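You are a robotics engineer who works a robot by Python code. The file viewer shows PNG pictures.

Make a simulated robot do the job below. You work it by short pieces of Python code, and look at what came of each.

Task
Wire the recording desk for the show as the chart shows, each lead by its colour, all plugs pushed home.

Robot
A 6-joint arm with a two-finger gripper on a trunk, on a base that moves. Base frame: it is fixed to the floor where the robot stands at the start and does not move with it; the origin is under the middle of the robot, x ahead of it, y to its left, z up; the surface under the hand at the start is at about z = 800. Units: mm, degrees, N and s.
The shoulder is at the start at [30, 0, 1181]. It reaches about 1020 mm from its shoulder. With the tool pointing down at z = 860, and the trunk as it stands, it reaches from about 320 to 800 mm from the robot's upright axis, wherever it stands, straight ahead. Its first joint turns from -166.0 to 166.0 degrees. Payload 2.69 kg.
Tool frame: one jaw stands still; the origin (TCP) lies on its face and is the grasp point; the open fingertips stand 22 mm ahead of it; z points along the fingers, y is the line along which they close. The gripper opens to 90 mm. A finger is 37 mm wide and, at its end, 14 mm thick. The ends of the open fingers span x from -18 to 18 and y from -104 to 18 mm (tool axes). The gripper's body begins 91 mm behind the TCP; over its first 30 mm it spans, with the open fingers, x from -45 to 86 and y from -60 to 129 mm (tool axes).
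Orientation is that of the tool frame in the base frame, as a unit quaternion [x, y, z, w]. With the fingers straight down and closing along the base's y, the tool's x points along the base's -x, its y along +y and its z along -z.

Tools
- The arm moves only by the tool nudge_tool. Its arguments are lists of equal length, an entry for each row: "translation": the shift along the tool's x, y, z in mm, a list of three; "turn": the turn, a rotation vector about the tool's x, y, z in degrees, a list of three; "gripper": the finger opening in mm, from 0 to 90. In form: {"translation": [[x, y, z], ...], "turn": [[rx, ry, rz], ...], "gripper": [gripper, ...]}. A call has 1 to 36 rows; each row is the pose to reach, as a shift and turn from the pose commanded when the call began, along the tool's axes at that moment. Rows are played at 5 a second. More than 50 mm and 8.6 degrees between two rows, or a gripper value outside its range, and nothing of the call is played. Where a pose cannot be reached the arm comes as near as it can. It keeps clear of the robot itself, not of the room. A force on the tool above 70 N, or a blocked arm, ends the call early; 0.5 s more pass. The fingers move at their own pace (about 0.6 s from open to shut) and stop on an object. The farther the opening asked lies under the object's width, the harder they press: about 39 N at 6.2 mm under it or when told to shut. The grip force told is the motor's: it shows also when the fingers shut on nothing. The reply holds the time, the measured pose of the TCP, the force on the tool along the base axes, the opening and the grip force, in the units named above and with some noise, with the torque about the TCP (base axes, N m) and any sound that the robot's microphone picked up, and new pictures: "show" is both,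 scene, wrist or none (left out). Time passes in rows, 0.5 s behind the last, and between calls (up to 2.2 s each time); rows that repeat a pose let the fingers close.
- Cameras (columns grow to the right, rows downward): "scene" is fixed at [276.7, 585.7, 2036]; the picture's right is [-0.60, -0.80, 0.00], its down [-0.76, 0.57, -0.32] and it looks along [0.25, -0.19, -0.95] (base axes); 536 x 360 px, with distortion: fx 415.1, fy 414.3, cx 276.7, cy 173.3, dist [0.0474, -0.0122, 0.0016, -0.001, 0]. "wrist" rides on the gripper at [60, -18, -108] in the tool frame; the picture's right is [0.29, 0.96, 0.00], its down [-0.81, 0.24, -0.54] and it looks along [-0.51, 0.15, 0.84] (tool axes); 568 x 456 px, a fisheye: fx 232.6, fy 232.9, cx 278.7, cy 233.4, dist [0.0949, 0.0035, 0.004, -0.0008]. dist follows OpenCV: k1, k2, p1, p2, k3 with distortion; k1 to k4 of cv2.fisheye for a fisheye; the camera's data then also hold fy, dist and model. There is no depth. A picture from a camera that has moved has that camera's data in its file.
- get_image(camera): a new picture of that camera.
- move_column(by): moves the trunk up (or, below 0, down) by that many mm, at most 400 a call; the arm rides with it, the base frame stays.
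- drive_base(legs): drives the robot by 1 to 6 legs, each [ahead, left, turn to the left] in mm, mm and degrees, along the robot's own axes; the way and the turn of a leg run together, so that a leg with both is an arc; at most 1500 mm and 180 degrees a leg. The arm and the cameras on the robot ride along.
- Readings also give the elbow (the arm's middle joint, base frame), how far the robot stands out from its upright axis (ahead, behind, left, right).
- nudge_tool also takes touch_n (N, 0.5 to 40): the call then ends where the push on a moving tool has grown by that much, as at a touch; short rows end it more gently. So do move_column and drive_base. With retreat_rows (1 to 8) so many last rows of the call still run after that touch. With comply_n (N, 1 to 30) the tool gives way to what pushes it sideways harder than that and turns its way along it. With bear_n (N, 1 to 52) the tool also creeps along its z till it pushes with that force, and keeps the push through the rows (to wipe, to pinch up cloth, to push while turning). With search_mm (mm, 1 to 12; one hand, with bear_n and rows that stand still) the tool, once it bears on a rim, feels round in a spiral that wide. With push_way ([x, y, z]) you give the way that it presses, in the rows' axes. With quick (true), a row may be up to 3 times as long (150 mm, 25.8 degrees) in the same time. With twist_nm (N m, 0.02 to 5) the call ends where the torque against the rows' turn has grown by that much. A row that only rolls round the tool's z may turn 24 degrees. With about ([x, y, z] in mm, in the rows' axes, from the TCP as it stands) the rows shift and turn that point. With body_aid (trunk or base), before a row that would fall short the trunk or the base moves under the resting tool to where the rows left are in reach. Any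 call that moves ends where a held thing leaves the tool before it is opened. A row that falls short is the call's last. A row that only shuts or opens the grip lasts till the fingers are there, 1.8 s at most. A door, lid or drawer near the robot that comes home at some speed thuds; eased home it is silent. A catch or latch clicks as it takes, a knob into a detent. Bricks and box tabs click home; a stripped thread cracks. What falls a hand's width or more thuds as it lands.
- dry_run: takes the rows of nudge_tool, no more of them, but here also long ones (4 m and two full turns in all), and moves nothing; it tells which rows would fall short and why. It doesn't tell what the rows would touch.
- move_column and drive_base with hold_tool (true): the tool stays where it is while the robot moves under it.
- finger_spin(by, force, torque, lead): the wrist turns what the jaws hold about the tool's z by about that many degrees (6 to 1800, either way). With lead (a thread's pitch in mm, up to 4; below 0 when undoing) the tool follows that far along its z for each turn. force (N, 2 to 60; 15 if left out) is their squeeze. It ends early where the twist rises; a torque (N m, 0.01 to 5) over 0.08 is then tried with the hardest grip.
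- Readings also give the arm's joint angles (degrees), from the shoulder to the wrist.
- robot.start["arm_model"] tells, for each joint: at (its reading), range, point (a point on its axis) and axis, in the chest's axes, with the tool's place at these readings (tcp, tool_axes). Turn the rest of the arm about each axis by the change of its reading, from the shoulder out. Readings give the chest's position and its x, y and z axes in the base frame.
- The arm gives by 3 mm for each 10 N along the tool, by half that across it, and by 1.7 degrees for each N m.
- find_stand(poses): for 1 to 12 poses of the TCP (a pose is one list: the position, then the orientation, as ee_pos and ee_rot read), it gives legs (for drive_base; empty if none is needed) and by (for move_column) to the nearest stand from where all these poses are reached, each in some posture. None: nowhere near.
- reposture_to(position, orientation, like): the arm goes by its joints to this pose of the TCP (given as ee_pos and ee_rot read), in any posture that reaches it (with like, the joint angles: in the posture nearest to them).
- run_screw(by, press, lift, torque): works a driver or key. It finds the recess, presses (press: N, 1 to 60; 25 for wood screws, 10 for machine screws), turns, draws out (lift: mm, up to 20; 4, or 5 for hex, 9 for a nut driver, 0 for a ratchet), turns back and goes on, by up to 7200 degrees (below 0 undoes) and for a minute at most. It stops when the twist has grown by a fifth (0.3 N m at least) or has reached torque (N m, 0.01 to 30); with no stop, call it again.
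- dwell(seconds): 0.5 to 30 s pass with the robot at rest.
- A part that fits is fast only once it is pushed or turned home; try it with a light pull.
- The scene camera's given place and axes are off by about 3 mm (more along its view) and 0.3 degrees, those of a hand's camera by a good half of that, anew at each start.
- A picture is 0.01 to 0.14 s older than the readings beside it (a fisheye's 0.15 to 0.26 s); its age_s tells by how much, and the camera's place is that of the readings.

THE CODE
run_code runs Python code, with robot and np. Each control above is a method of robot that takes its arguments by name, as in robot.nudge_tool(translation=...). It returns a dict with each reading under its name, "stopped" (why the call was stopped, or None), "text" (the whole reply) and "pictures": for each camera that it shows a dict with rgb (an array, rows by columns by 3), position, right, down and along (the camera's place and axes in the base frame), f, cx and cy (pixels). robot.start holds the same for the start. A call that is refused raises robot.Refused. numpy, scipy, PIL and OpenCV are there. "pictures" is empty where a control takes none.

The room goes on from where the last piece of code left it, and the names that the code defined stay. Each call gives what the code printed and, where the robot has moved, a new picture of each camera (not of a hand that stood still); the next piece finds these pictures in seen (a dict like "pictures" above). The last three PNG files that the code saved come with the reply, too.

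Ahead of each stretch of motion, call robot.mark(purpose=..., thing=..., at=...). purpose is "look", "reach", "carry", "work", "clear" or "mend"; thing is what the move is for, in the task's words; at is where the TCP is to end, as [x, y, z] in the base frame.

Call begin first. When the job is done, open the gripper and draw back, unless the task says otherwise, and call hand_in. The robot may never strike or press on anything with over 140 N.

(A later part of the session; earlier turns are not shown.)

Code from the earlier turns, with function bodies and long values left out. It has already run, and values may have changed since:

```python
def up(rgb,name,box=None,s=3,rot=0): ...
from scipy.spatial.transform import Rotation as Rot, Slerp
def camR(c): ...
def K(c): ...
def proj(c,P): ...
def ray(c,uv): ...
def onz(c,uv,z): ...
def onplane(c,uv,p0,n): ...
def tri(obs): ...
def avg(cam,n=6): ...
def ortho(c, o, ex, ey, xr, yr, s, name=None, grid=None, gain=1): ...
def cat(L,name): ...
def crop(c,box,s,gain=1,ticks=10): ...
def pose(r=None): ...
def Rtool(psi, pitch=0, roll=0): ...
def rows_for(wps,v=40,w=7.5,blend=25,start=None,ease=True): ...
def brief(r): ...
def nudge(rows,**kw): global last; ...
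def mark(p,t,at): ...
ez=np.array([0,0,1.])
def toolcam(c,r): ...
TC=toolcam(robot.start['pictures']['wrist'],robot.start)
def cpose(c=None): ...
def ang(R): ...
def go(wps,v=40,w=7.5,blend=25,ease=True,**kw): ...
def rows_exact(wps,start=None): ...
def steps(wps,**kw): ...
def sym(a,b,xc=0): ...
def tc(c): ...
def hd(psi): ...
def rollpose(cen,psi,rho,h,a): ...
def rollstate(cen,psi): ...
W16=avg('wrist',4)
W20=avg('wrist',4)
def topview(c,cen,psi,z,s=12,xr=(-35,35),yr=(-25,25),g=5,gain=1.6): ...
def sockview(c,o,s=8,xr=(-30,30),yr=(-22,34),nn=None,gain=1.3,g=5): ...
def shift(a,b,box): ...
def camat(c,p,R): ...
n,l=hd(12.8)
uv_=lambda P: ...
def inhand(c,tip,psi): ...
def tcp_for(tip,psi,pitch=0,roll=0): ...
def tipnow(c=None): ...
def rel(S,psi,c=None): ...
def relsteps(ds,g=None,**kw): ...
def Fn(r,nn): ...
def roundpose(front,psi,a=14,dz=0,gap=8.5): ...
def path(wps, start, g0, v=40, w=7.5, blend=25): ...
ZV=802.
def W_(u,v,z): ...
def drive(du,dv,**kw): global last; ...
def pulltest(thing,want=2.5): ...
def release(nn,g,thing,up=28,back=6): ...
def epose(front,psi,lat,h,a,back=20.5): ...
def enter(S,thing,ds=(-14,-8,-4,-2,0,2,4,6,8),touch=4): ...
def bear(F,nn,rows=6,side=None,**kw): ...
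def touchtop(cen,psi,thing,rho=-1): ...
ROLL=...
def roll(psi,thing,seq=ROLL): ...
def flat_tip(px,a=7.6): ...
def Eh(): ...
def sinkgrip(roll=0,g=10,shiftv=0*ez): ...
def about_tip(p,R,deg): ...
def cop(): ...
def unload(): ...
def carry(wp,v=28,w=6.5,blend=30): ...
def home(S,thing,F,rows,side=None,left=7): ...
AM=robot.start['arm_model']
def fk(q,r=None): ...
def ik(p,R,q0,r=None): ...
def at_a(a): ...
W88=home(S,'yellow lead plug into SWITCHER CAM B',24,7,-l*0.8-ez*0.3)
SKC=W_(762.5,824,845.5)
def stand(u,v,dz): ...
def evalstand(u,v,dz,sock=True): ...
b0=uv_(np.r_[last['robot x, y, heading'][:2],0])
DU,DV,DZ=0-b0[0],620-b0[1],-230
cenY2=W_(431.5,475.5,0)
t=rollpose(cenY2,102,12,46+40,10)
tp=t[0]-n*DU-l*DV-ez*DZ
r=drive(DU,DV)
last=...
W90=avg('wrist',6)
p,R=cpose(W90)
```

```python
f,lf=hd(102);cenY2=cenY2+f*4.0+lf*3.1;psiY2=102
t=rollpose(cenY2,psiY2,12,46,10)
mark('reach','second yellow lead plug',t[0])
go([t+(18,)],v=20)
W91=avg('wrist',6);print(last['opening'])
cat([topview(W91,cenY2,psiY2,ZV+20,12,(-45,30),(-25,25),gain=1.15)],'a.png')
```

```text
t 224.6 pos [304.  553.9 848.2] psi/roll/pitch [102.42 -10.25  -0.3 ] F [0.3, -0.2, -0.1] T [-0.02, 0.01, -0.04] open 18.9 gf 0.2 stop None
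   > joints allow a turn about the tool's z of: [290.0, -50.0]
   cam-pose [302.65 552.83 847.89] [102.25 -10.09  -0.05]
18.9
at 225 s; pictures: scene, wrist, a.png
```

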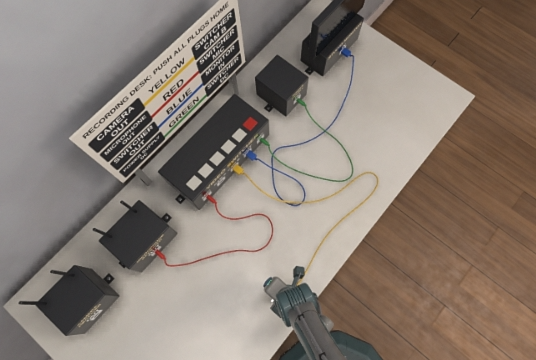

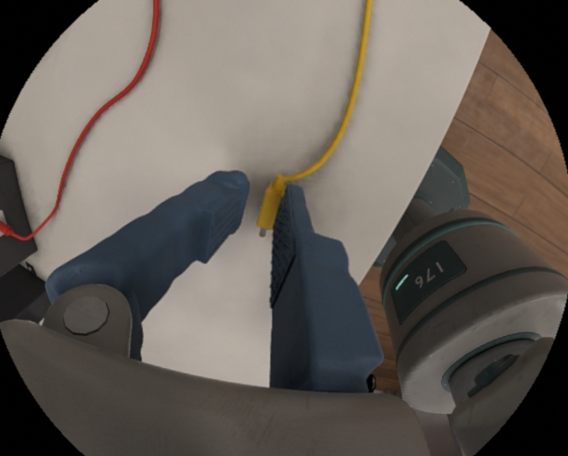

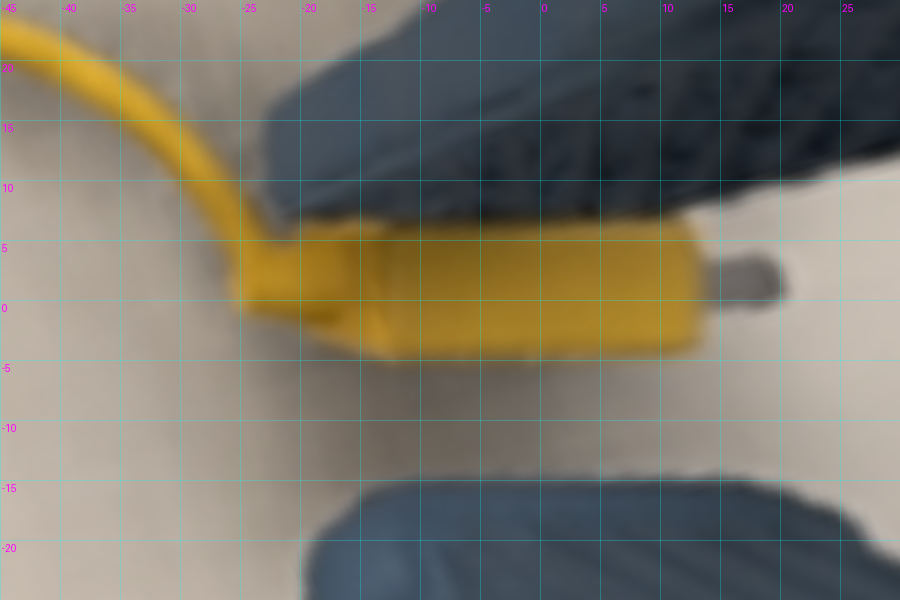

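```python
f,lf=hd(psiY2);cenY2=cenY2+f*0.85+lf*0.9;psiY2=103.4
cat([crop(X,(215,160,305,250),7,2,10) for X in(W16,W91)],'a.png')
def prof(W):
    im=np.array(W['rgb'],float);a=im[180:190,238:258];return np.round((a[...,0]/a[...,2]).mean(0),2)
print(prof(W16));print(prof(W91))
wp=[rollpose(cenY2,psiY2,*a)+(18,) for a in[(6,40,14),(0,34,17),(-1,30,18)]+ROLL]
print(robot.dry_run(**rows_exact(wp))['text'])
q=np.array(last['joint angles'])
for w in wp[:6]:
    q,c=ik(w[0],w[1],q);print(np.round(q,1))
```

```text
[0.65 0.64 0.65 0.64 0.64 0.63 0.64 0.64 0.64 0.66 0.68 0.72 0.69 0.61
 0.48 0.38 0.34 0.31 0.28 0.24]
[0.69 0.69 0.68 0.68 0.67 0.67 0.68 0.69 0.7  0.74 0.82 0.96 1.08 1.16
 1.19 1.2  1.2  1.2  1.2  1.2 ]
every row is in reach
[  11.9    8.4    0.   134.5   13.9   25.  -126.9]
[  13.2    8.     0.   137.7   21.6   20.4 -135.6]
[  13.6    8.2    0.   138.6   25.5   18.6 -139.8]
[  13.5    8.7    0.   138.6   26.    18.3 -140.2]
[  13.3    9.1    0.   138.2   25.7   18.3 -139.7]
[  12.9    9.6    0.   137.4   23.9   18.8 -137.6]
at 225 s; pictures: scene, wrist, a.png
```

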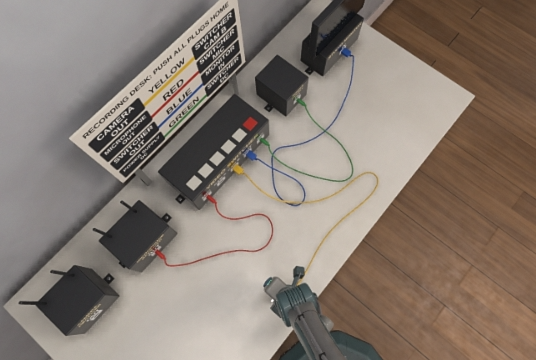

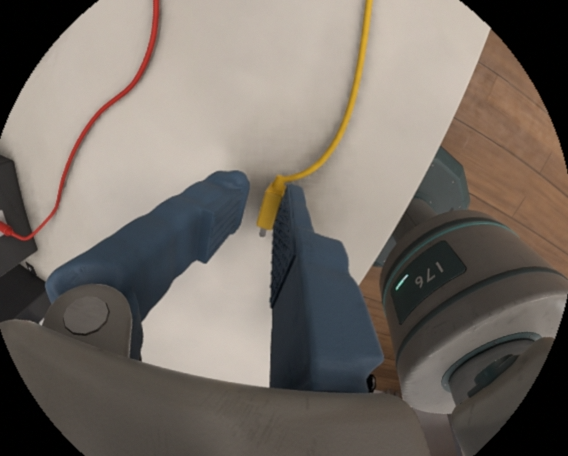

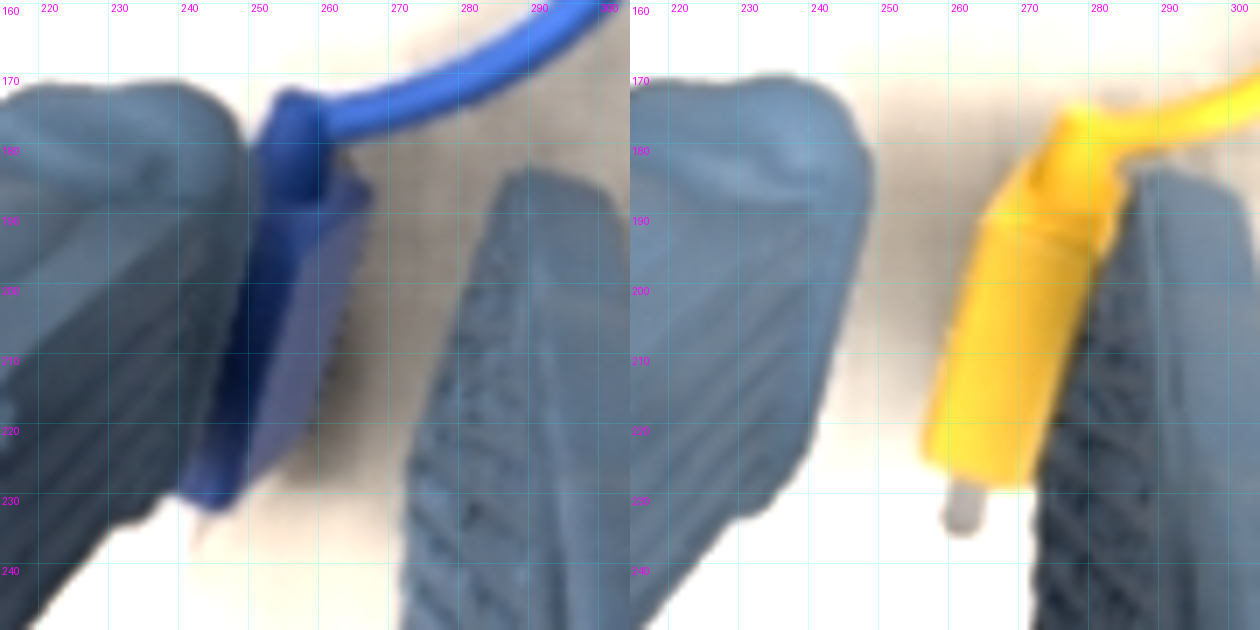

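```python
s,W92=touchtop(cenY2,psiY2,'second yellow lead plug',rho=-1.5);print(s)
```

```text
t 226.9 pos [288.3 552.  828.9] psi/roll/pitch [103.31 -18.22  -0.41] F [0.1, -0.8, 0.9] T [0.06, -0.02, 0.0] open 18.9 gf 0.1 stop stopped in row 7: the force on the tool changed by as much as was asked; the commanded pose now lies on the row's line, as far along as the tool got
   > joints allow a turn about the tool's z of: [310.0, -30.0]
   > stopped in row 7: the force on the tool changed by as much as was asked; the commanded pose now lies on the row's line, as far along as the tool got
   cam-pose [287.92 554.64 827.56] [103.08 -18.11  -0.21]
   nose rho,h,along [-0.83 28.2   3.22] fixed tip h 3.2389298174225587
(np.float64(-0.8334865559379289), np.float64(28.20242357420591))
at 227 s; pictures: scene, wrist, a.png
```

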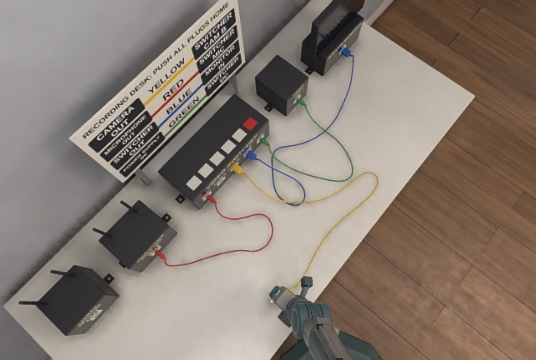

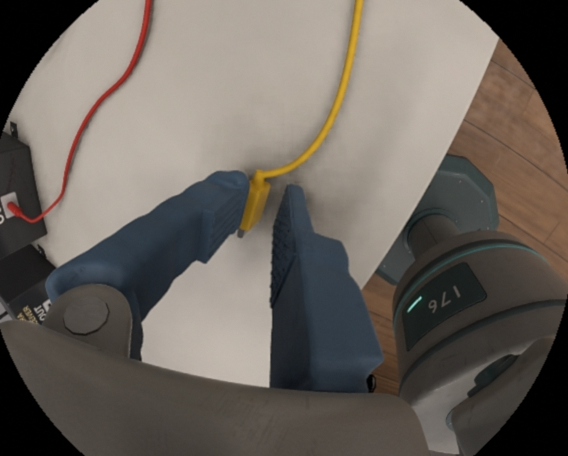

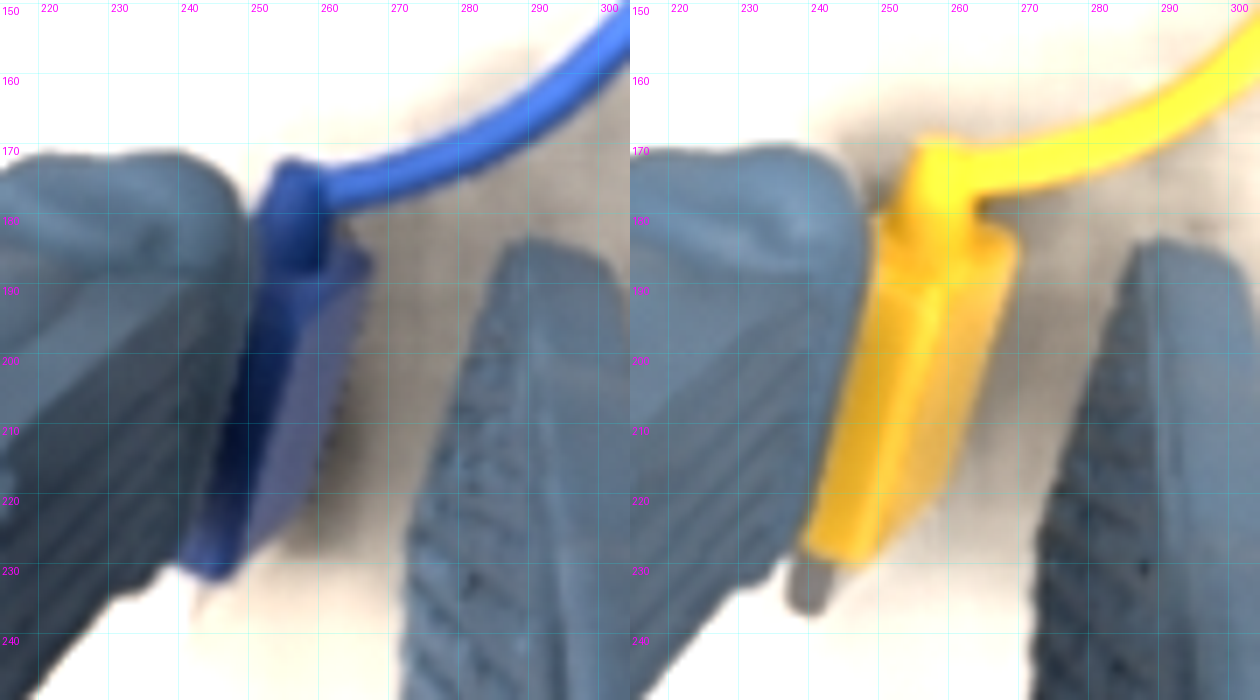

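```python
f,lf=hd(psiY2);off=lf*1.3-f*1.2+ez*0.1
st=rollpose((0,0),psiY2,-0.13,28.7,18)
wp=[(st[0]+ez*1.4+off*0.4,st[1],18),(st[0]+ez*1.2+off,st[1],18),(st[0]+ez*0.2+off,st[1],18)]+[(rollpose((0,0),psiY2,*a)[0]+off,rollpose((0,0),psiY2,*a)[1],18) for a in ROLL]
mark('work','second yellow lead plug (roll it flat)',cpose()[0]+wp[-1][0]-st[0])
nudge(rows_exact(wp,start=st),touch_n=35)
W93=avg('wrist',5);p,R=cpose(W93);print(p,ang(R))
c=p+R.apply([-6,-11,10]);cat([crop(W20,(215,160,305,260),6,1.6,10),crop(W93,(215,160,305,260),6,1.3,10),topview(W93,c,ang(R)[0],ZV+11,10)],'a.png')
```

```text
t 231.0 pos [316.5 558.2 824.3] psi/roll/pitch [103.49   7.45  -0.18] F [4.2, 0.8, 11.3] T [0.06, -0.07, -0.04] open 19.8 gf 12.5 stop None
   > joints allow a turn about the tool's z of: [280.0, -60.0]
[315.76 558.47 823.06] [103.3    7.56  -0.04]
at 231 s; pictures: scene, wrist, a.png
```

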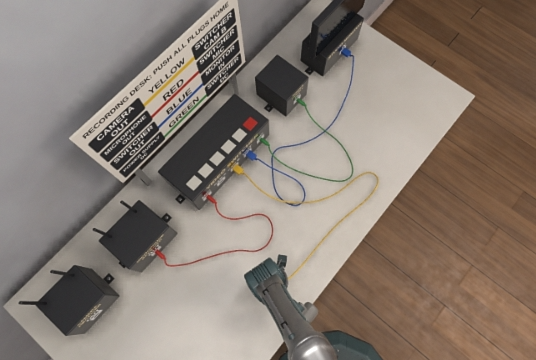

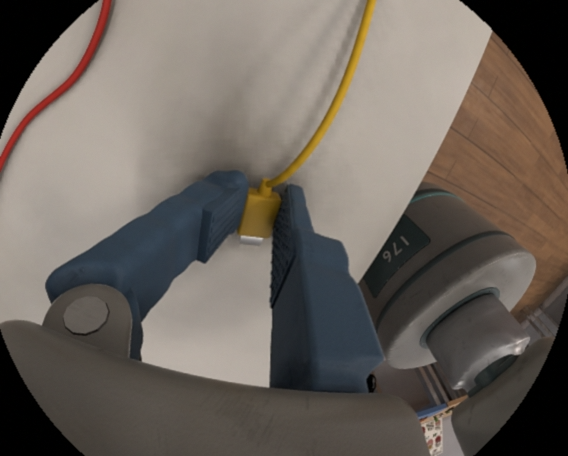

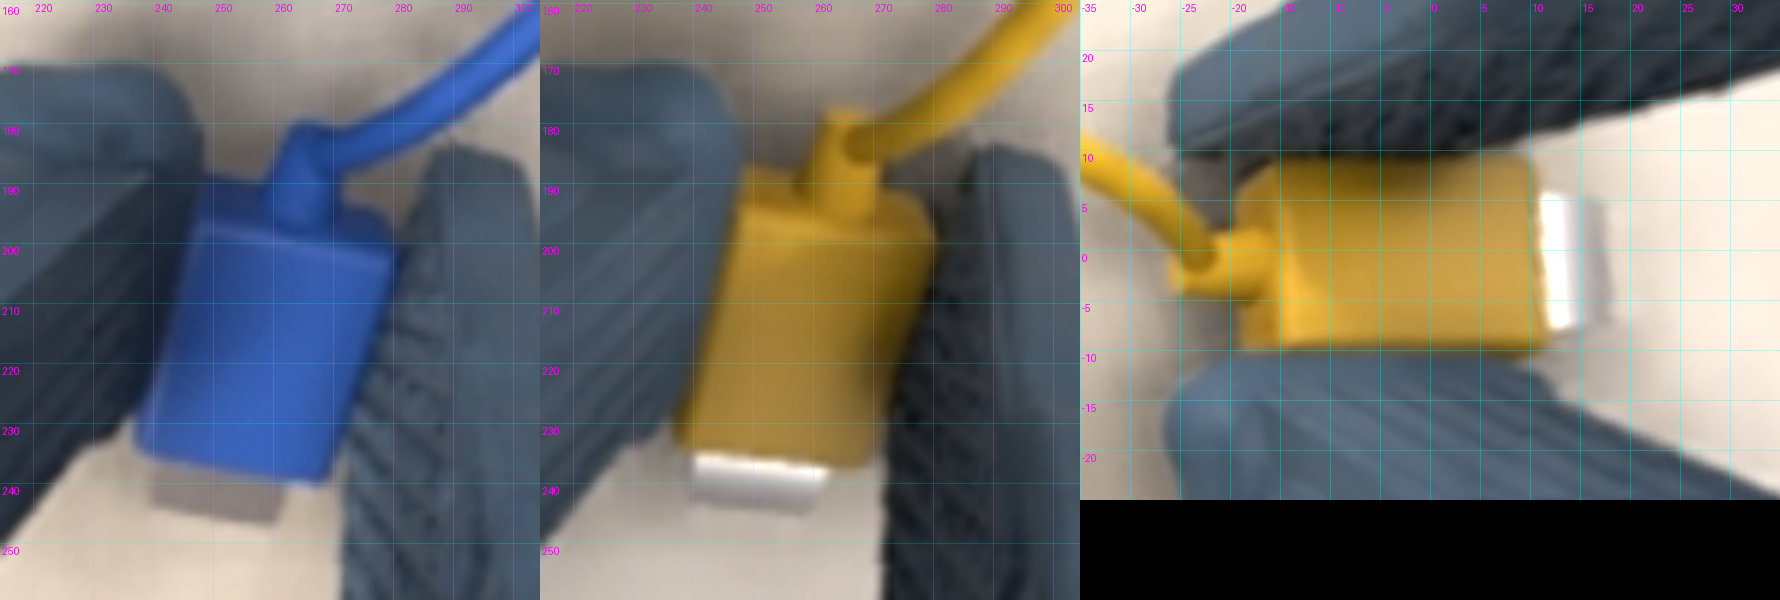

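```python
p,R=cpose()
mark('reach','second yellow lead plug',p)
steps([(p,None,10)])
W94=avg('wrist',8);p,R=cpose(W94);print(p,ang(R))
c=p+R.apply([-6,-11,10]);cat([crop(W88,(225,180,290,260),9,1.6,10),crop(W94,(225,180,290,260),9,1.3,10),topview(W94,c,ang(R)[0],ZV+11,10)],'a.png')
```

```text
t 231.5 pos [316.2 558.1 824.1] psi/roll/pitch [103.42   7.7   -0.24] F [2.9, 0.3, 9.1] T [0.01, -0.11, -0.03] open 19.2 gf 36.8 stop None
   > mean force: [3.62, 0.79, 10.41]
   > joints allow a turn about the tool's z of: [280.0, -60.0]
   cam-pose [315.95 558.53 824.09] [103.38   8.1   -0.12]
[315.95 558.53 824.09] [103.38   8.1   -0.12]
at 232 s; pictures: scene, wrist, a.png
```

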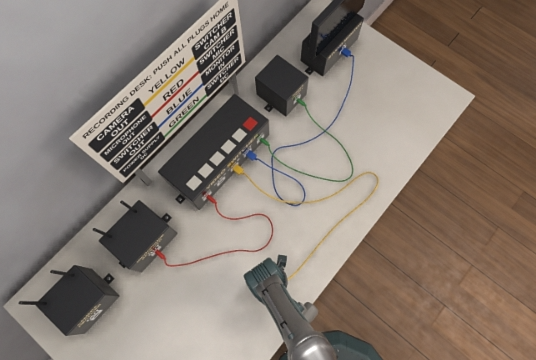

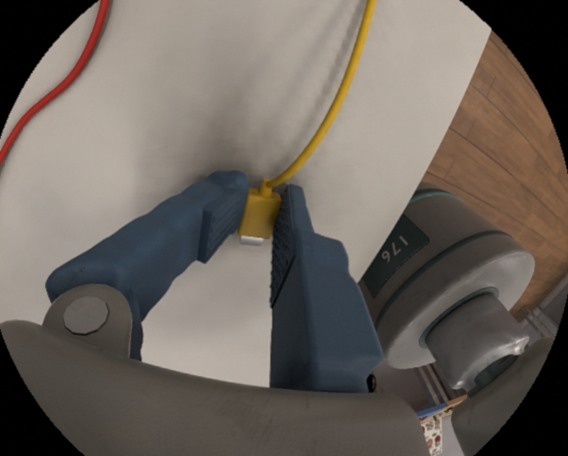

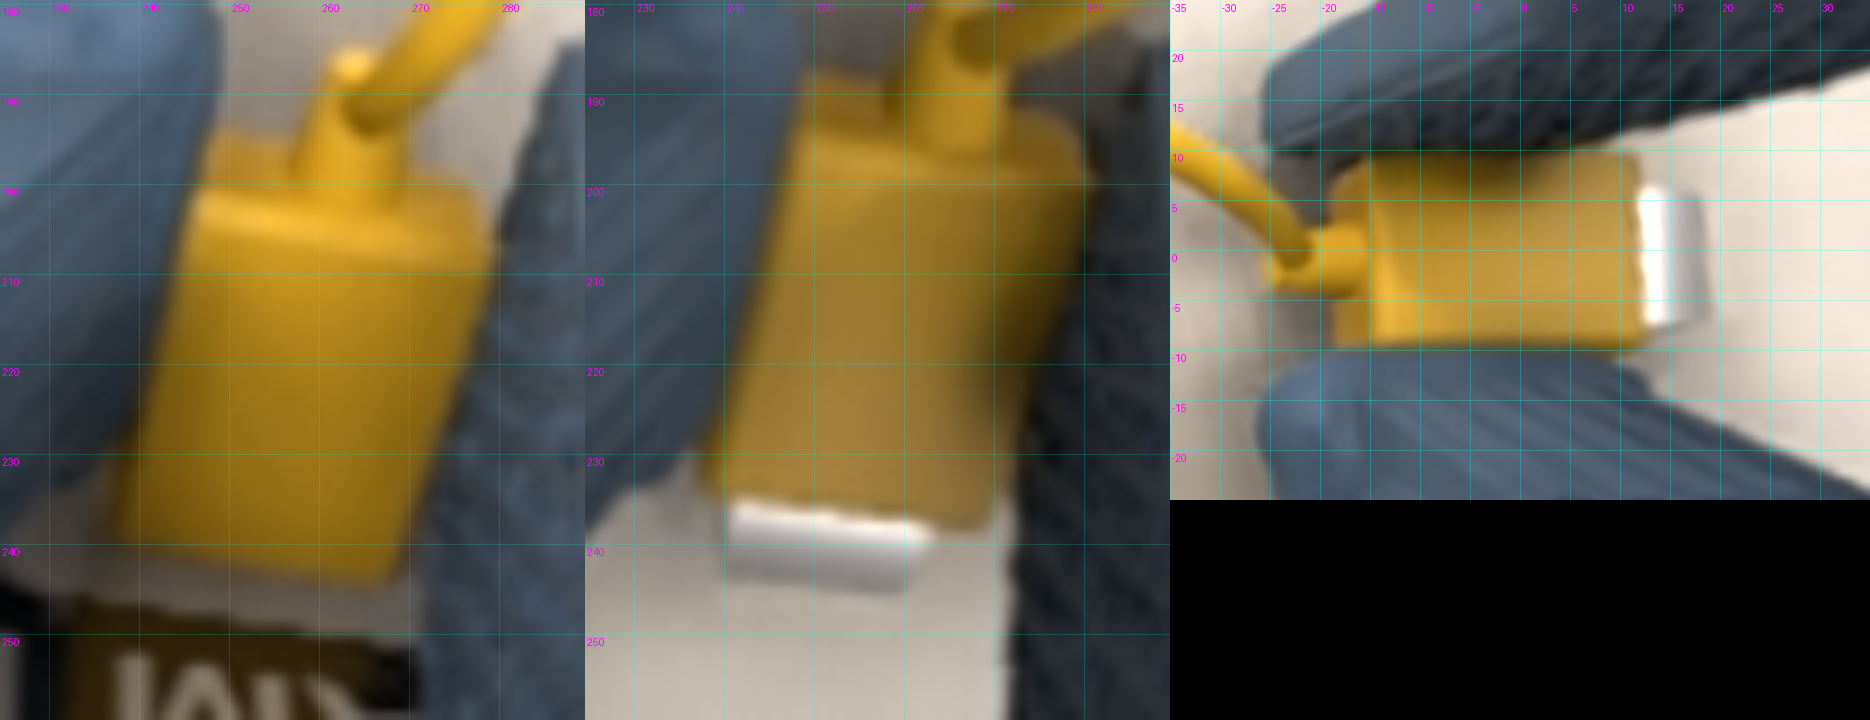

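```python
def edgefit(W,xs,y0,slope,h=4,ch='yb'):
    im=np.array(W['rgb'],float)
    A_={'yb':(im[...,0]-im[...,2])/(im.sum(2)+20),'b':im[...,2],'l':im.mean(2)}[ch]
    pts=[]
    for x in xs:
        yc=int(round(y0+slope*(x-xs[0])));col=A_[yc-h:yc+h+1,x];d=np.abs(np.diff(col));k=np.argmax(d);lo,hi=max(0,k-2),min(len(d),k+3)
        pts.append((x,yc-h+0.5+(d[lo:hi]**2*np.arange(lo,hi)).sum()/(d[lo:hi]**2).sum()))
    pts=np.array(pts);k=np.polyfit(pts[:,0],pts[:,1],1);return k,np.std(pts[:,1]-np.polyval(k,pts[:,0]))
def rollfrom(k,x0,x1):
    res=[]
    for a in np.arange(-5,25,0.1):
        up=Rtool(0,0,a).inv().apply(ez);P0=onplane(TC,(x0,np.polyval(k,x0)),-up*10.5,up);P1=onplane(TC,(x1,np.polyval(k,x1)),-up*10.5,up);res.append((abs(P0[0]-P1[0]),a))
    return min(res)[1]
for nm,W,xs,y0,ch in [('Y1 seated',W88,range(241,264),240,'yb'),('Y1 seated',W88,range(241,264),240,'b'),('Y2 body',W94,range(243,261),235,'yb'),('Y2 body',W94,range(243,261),235,'b'),('Y2 blade',W94,range(242,258),243.5,'l'),('B1',W20,range(242,259),236,'yb'),('B1 blade',W20,range(242,258),244,'l')]:
    k,sd=edgefit(W,list(xs),y0,0.12,3,ch);print(nm,ch,k[0].round(3),np.polyval(k,250).round(2),sd.round(2),round(rollfrom(k,242,262),1))
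```

```text
Y1 seated yb 0.157 242.03 0.08 9.0
Y1 seated b 0.147 242.29 0.15 9.8
Y2 body yb 0.127 235.7 0.09 12.6
Y2 body b 0.131 236.29 0.13 12.0
Y2 blade l 0.099 244.92 0.19 14.0
B1 yb 0.185 237.4 0.05 6.7
B1 blade l 0.166 245.97 0.12 7.7
at 232 s; pictures: none, as the robot has not moved
```

```python
tipT,RP=flat_tip((250,245.0),11.8);print(tipT)
p,R=cpose();SK=SKC
wp=[(p+ez*45+l*12+n*5,None,None),tcp_for(W_(675,805,858),22)+(None,),tcp_for(SK-n*20,12.8)+(None,)]
print(robot.dry_run(**rows_for(wp+[tcp_for(SK+n*12,12.8)+(None,)],32,7.5,30,start=cpose()))['text'])
mark('carry','second yellow lead plug to CAMERA OUT',wp[-1][0])
carry(wp,v=32,w=7.5)
W95=avg('wrist',8);print(rel(SK,12.8),last['joint angles'])
cat([crop(W95,(220,190,300,290),8,1.8,20),sockview(W95,SK,12,(-30,30),(-45,35))],'a.png')
sockview_big=sockview(W95,SK,5,(-90,90),(-50,90));cat([sockview_big],'b.png')
```

```text
[-26.3  -11.74  13.89]
every row is in reach
t 236.2 pos [513.4 967.7 859. ] psi/roll/pitch [12.83 11.9   0.07] F [0.7, -0.7, -0.6] T [0.03, 0.01, 0.01] open 19.2 gf 37.0 stop None
   > joints allow a turn about the tool's z of: [160.0, -180.0]
   cam-pose [514.13 967.79 860.12] [12.54 12.04  0.08]
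[-20.45  -2.87  -1.38] [-25.6, 49.4, 0.0, 60.5, 12.5, 67.5, 8.6]
at 236 s; pictures: scene, wrist, a.png, b.png
```

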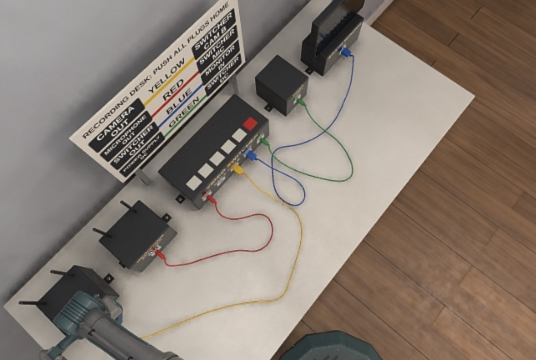

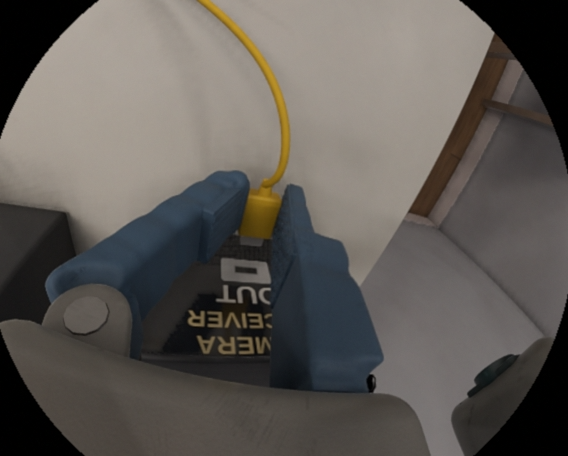

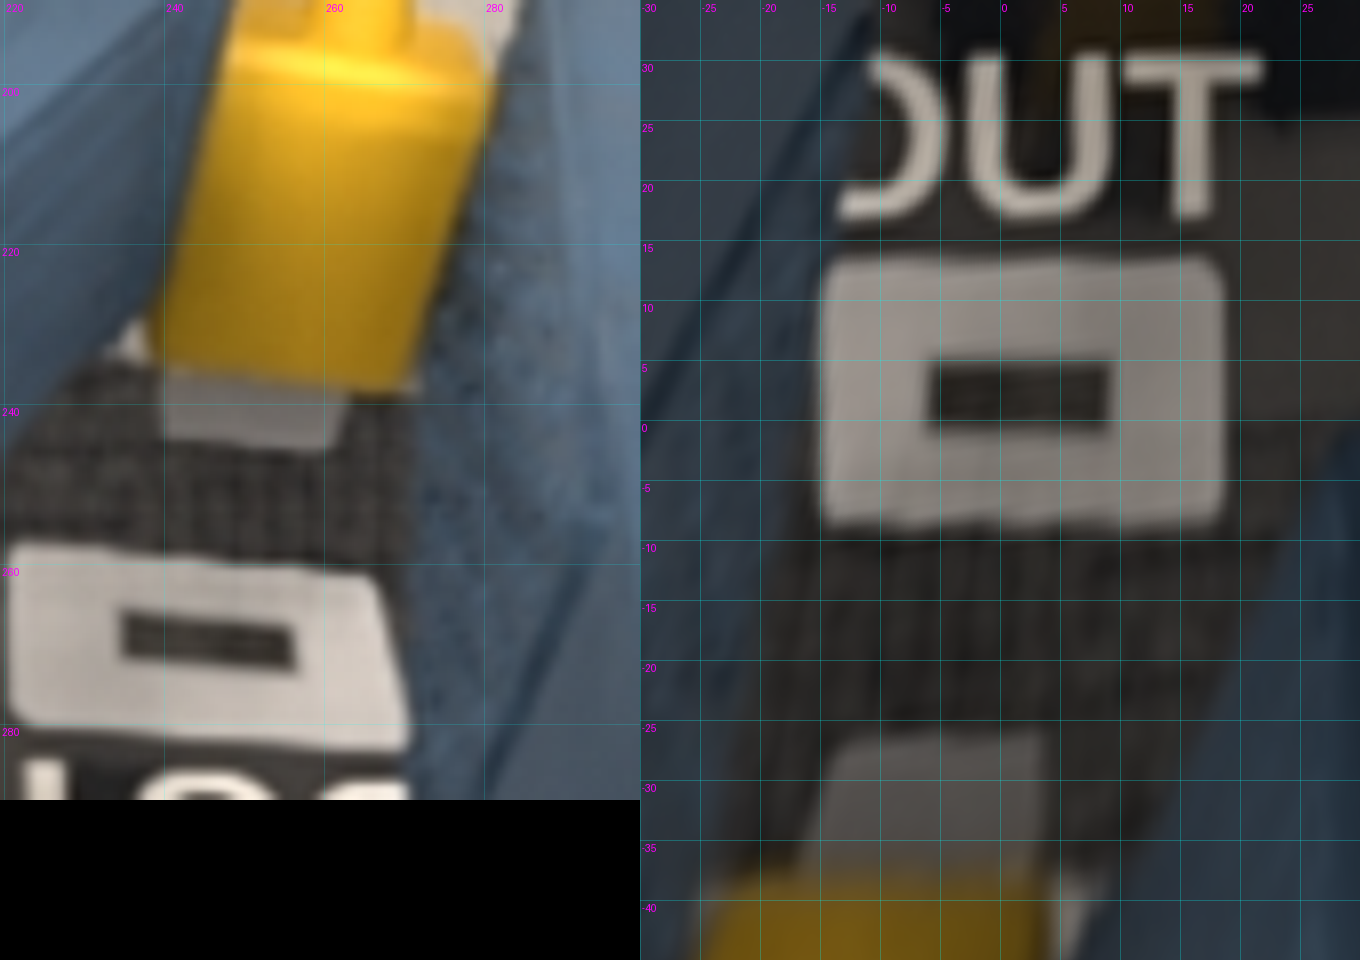

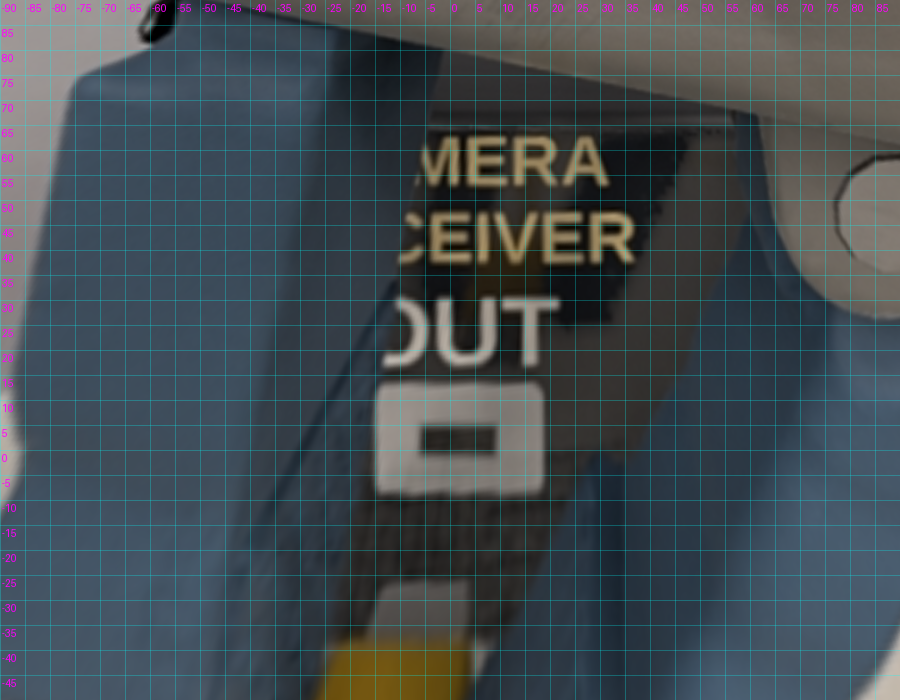

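```python
cam=np.array(W95['position']);pt=SK-l*1.6+ez*2.0
S=cam+(pt-cam)*(34.4/33.75)+ez*0.7;print(uv_(S))
tipT,RP=flat_tip((250.3,245.0),12.2)
e,W96=enter(S,'yellow lead plug into CAMERA OUT',touch=7)
```

```text
[764.56 823.03 845.99]
t 237.9 pos [533.4 974.8 863.4] psi/roll/pitch [12.96 11.88  0.19] F [-1.2, 0.9, 1.7] T [0.0, -0.04, 0.04] open 19.2 gf 37.0 stop stopped in row 5: the force on the tool changed by as much as was asked; the commanded pose now lies on the row's line, as far along as the tool got
   > joints allow a turn about the tool's z of: [160.0, -180.0]
   > stopped in row 5: the force on the tool changed by as much as was asked; the commanded pose now lies on the row's line, as far along as the tool got
   cam-pose [533.43 975.1  863.98] [12.75 12.15  0.26]
rel [-2.06  1.21  2.11]
at 238 s; pictures: scene, wrist, a.png
```

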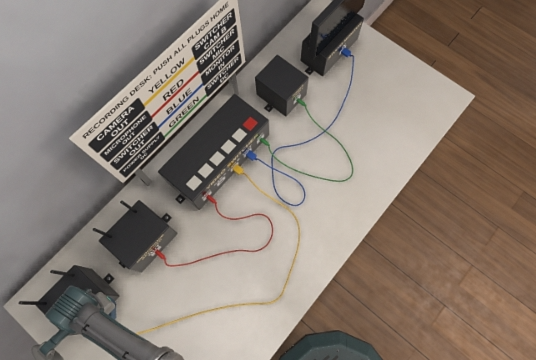

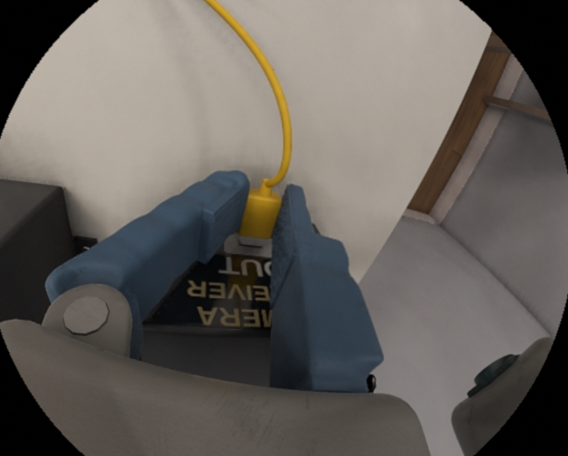

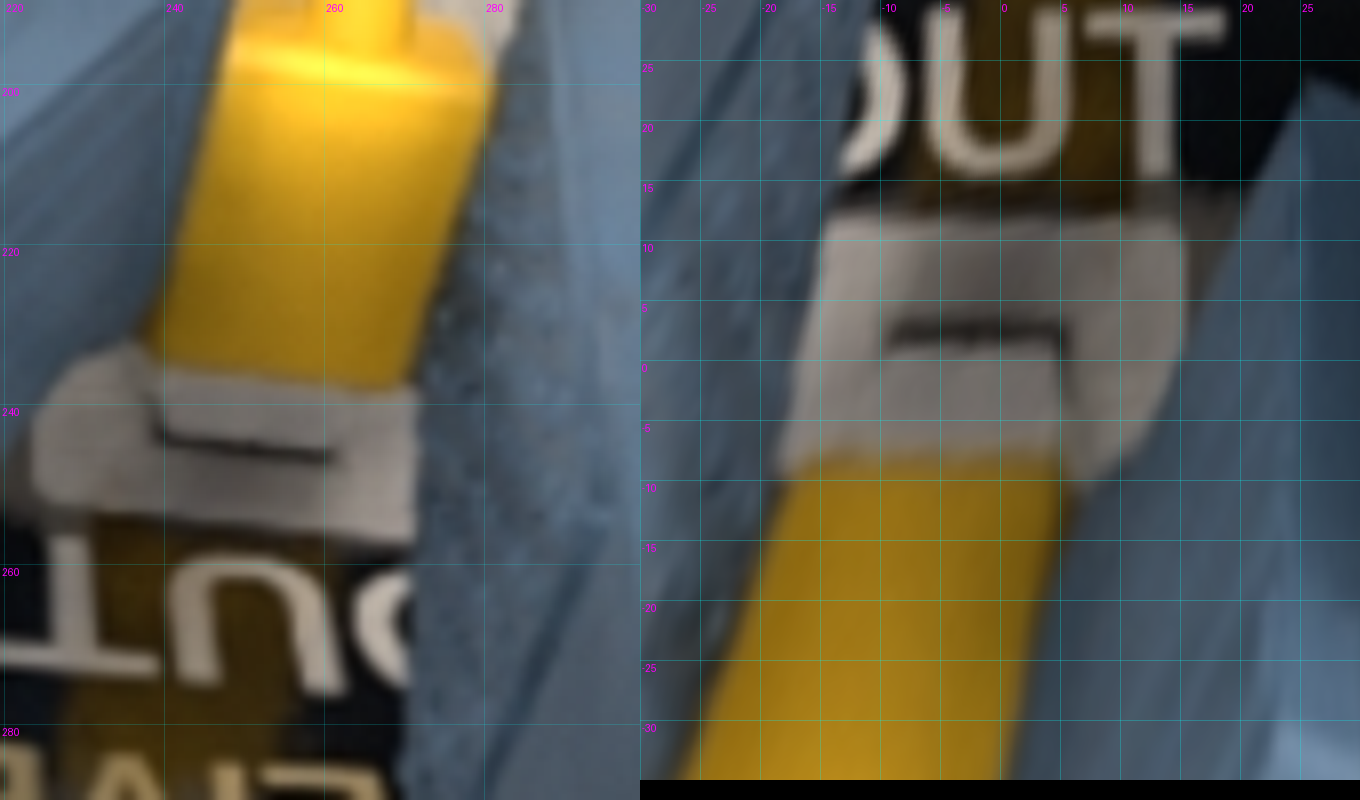

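```python
p,R=cpose();o=ez*0.9-l*0.4
mark('work','yellow lead plug into CAMERA OUT',p+o+n*5)
steps([(p+o*0.8-n*0.5,R,None)]+[(p+o+n*d,R,None) for d in (0,1.2,2.4,3.6,4.8)],touch_n=7)
print(rel(S,12.8));W97=avg('wrist',6)
cat([crop(W97,(220,190,300,290),8,1.8,20),sockview(W97,S,12,(-30,30),(-35,30),gain=1.8)],'a.png')
```

```text
t 239.5 pos [535.8 975.9 862.3] psi/roll/pitch [12.69 11.92 -0.18] F [-5.0, -2.3, 0.1] T [-0.01, 0.11, -0.07] open 19.2 gf 37.1 stop None
   > joints allow a turn about the tool's z of: [160.0, -180.0]
   cam-pose [536.21 975.23 862.74] [12.51 11.94 -0.23]
[0.52 0.6  0.68]
at 240 s; pictures: scene, wrist, a.png
```

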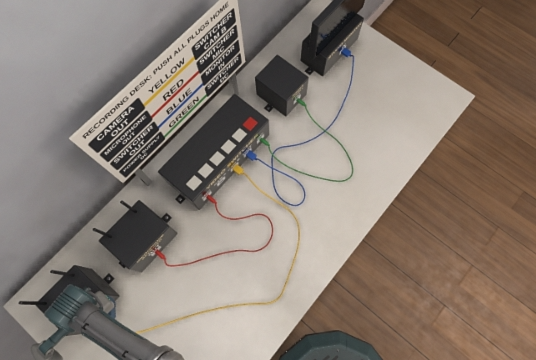

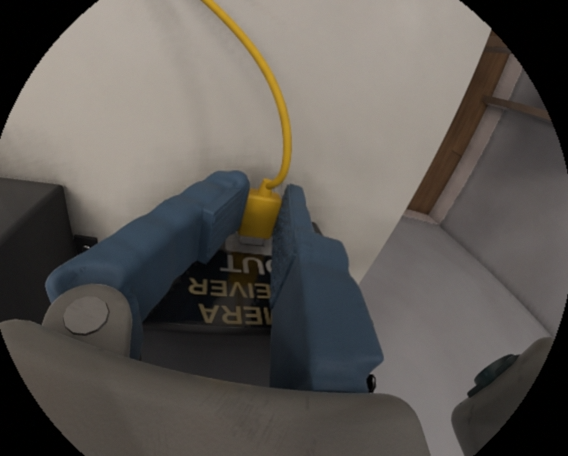

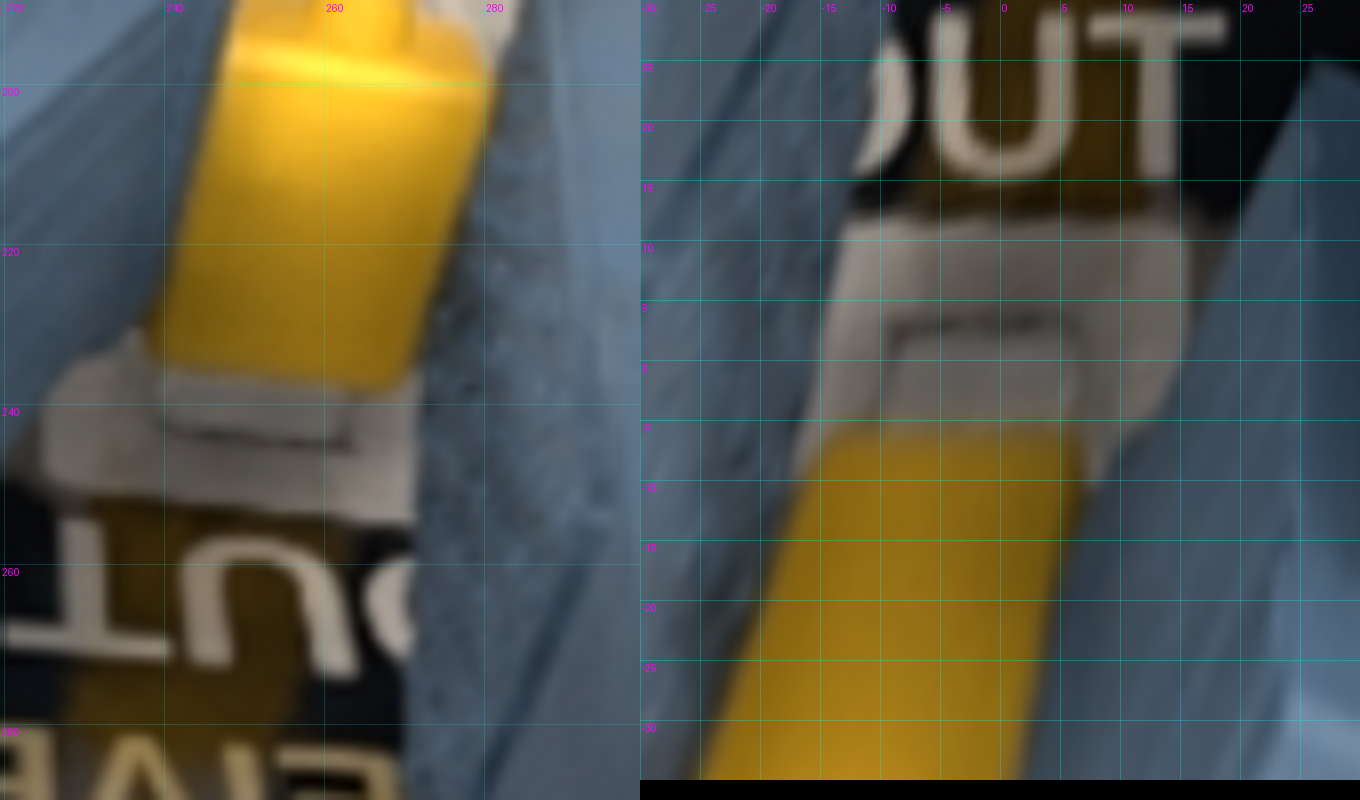

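```python
W98=home(S,'yellow lead plug into CAMERA OUT',24,7,-l*0.2)
```

```text
t 241.1 pos [541.3 979.  861.8] psi/roll/pitch [12.37 11.87 -0.91] F [-22.2, -6.0, 2.2] T [-0.08, 0.25, -0.22] open 19.2 gf 36.9 stop None
   > mean force: [-13.68, -3.43, 1.05]
   > joints allow a turn about the tool's z of: [160.0, -180.0]
   > heard: snap
   cam-pose [541.84 977.85 864.29] [12.19 11.95 -0.89]
[6.39 1.83 1.93]
t 241.9 pos [541.1 978.8 861.5] psi/roll/pitch [12.71 12.01  0.07] F [-0.4, 2.8, 0.0] T [0.02, 0.08, -0.02] open 19.2 gf 36.8 stop None
   > mean force: [-2.66, 1.24, -0.05]
   > joints allow a turn about the tool's z of: [160.0, -180.0]
   cam-pose [542.77 977.57 863.98] [12.49 12.17  0.05]
t 242.6 pos [540.9 978.7 861.4] psi/roll/pitch [12.96 11.99  0.21] F [5.5, 3.4, -0.3] T [0.06, -0.07, 0.09] open 19.2 gf 36.2 stop None
   > mean force: [5.43, 3.31, -0.61]
   > joints allow a turn about the tool's z of: [160.0, -180.0]
   cam-pose [541.37 976.71 861.86] [12.8  12.17  0.42]
pull 6.0283865209996454 k 2.697203823627112 label shift px [-0.04  0.88]
at 243 s; pictures: scene, wrist, a.png, b.png
```

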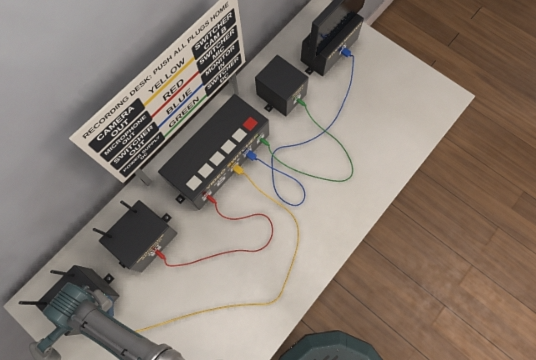

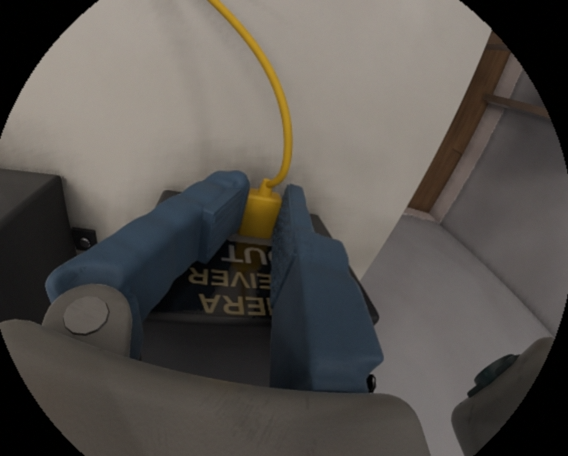

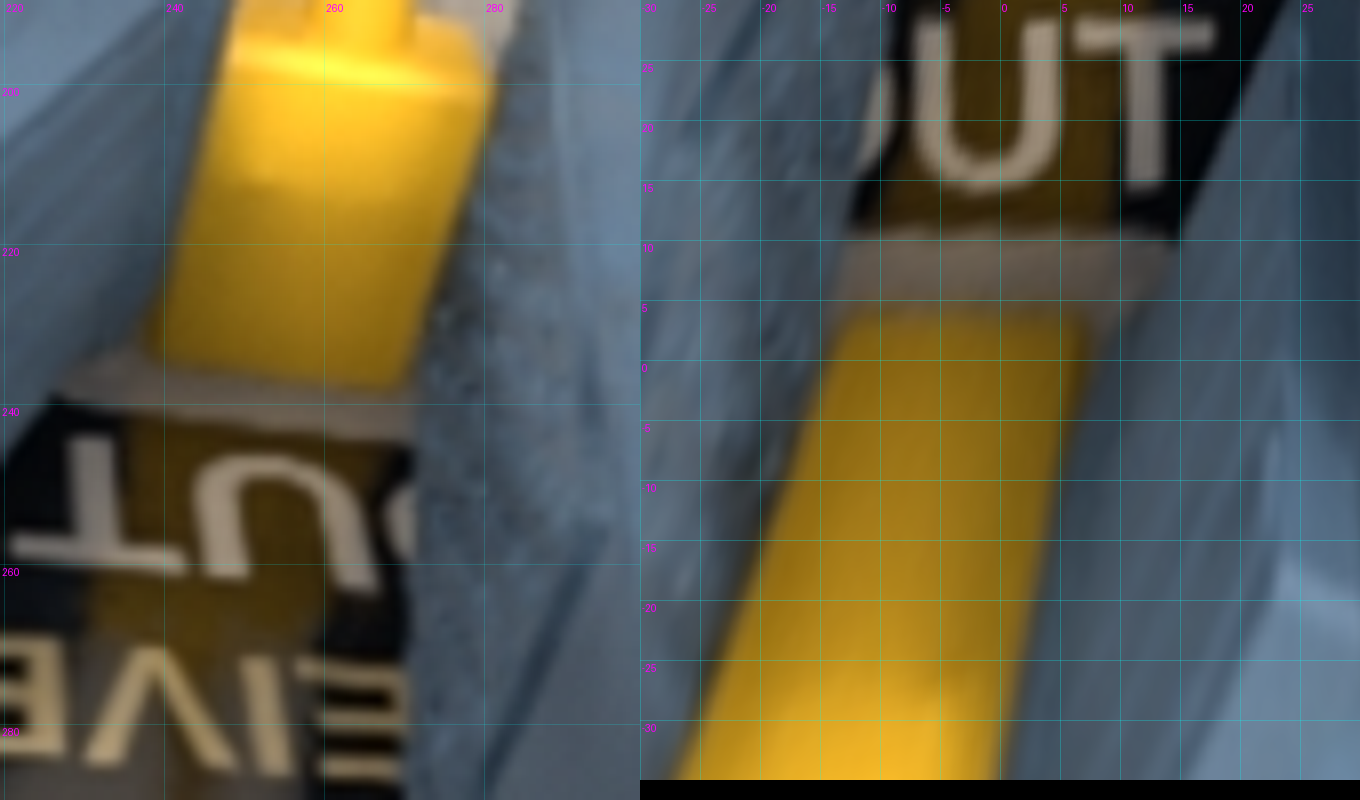

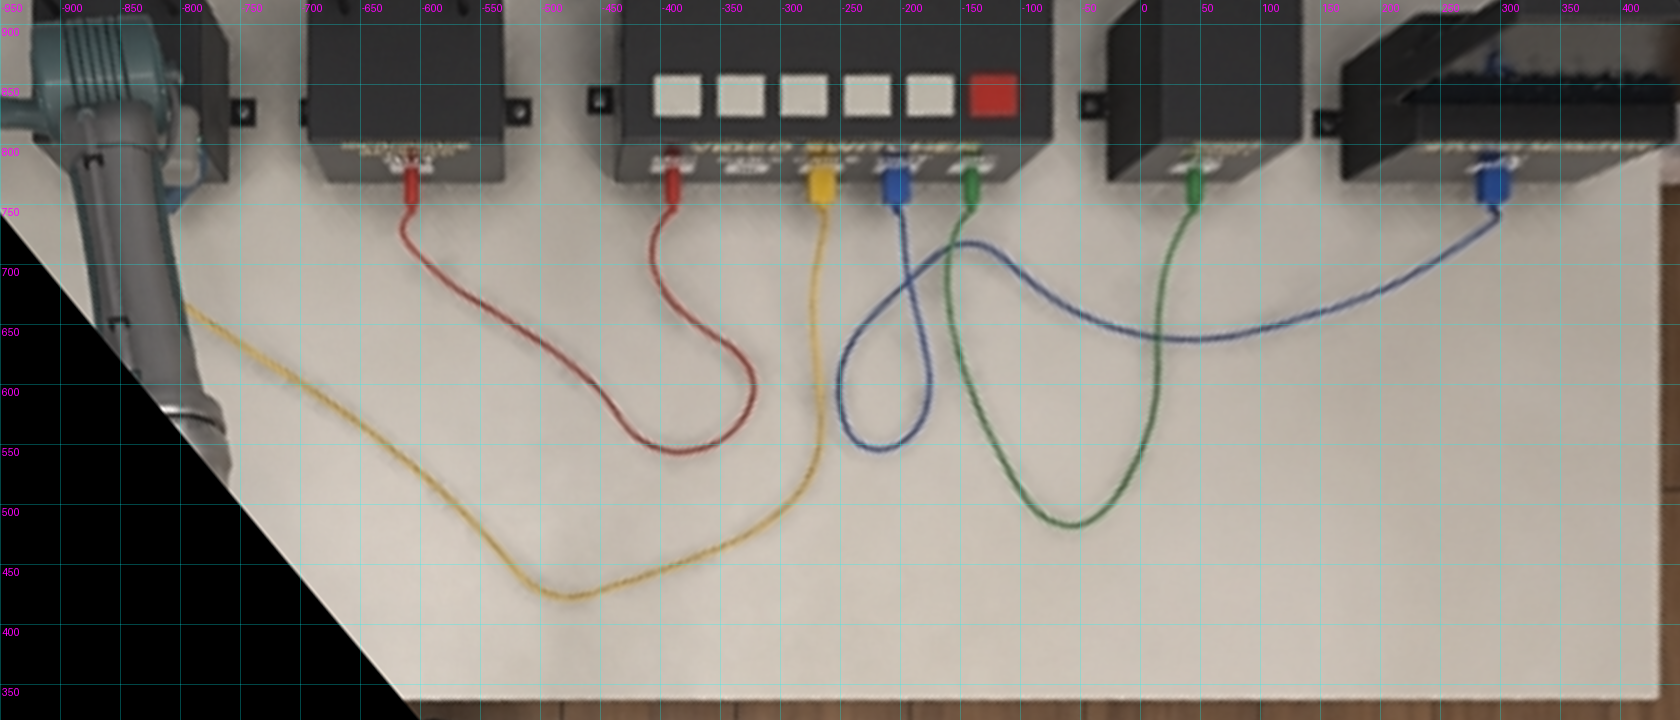

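```python
steps(release(n,30,'yellow lead plug'))
p,R=cpose();end=W_(540,770,985)
mark('clear','yellow lead plug',end)
go([(p+ez*45-n*25,R,40),(end,Rtool(12.8,0,0),80)],v=36,w=6,blend=30)
Sf=avg('scene',8);Wf=avg('wrist',8)
ortho(Sf,[0,0,850],-l,n,(-900,330),(690,810),1.5,'b.png',50)
from PIL import Image
Image.fromarray(np.clip(np.array(Wf['rgb'],float)*1.3,0,255).astype(np.uint8)[::-1,::-1]).resize((1420,1140),Image.LANCZOS).save('a.png')
Image.fromarray(np.clip(np.array(Sf['rgb'],float),0,255).astype(np.uint8)).resize((1608,1080),Image.LANCZOS).save('c.png')
```

```text
t 244.1 pos [535.6 979.8 891.7] psi/roll/pitch [12.96 11.88  0.19] F [-0.3, 0.8, -0.4] T [0.01, 0.01, -0.01] open 30.5 gf 0.0 stop None
   > joints allow a turn about the tool's z of: [160.0, -180.0]
   cam-pose [536.79 980.55 891.44] [12.81 12.08  0.36]
t 246.4 pos [355.9 867.4 985.1] psi/roll/pitch [13.21 -0.16 -0.6 ] F [0.0, -0.4, -0.3] T [0.01, 0.0, 0.01] open 80.6 gf 0.0 stop None
   > joints allow a turn about the tool's z of: [150.0, -180.0]
   cam-pose [355.45 869.21 985.5 ] [12.92  0.   -0.45]
at 246 s; pictures: scene, wrist, b.png, a.png, c.png
```

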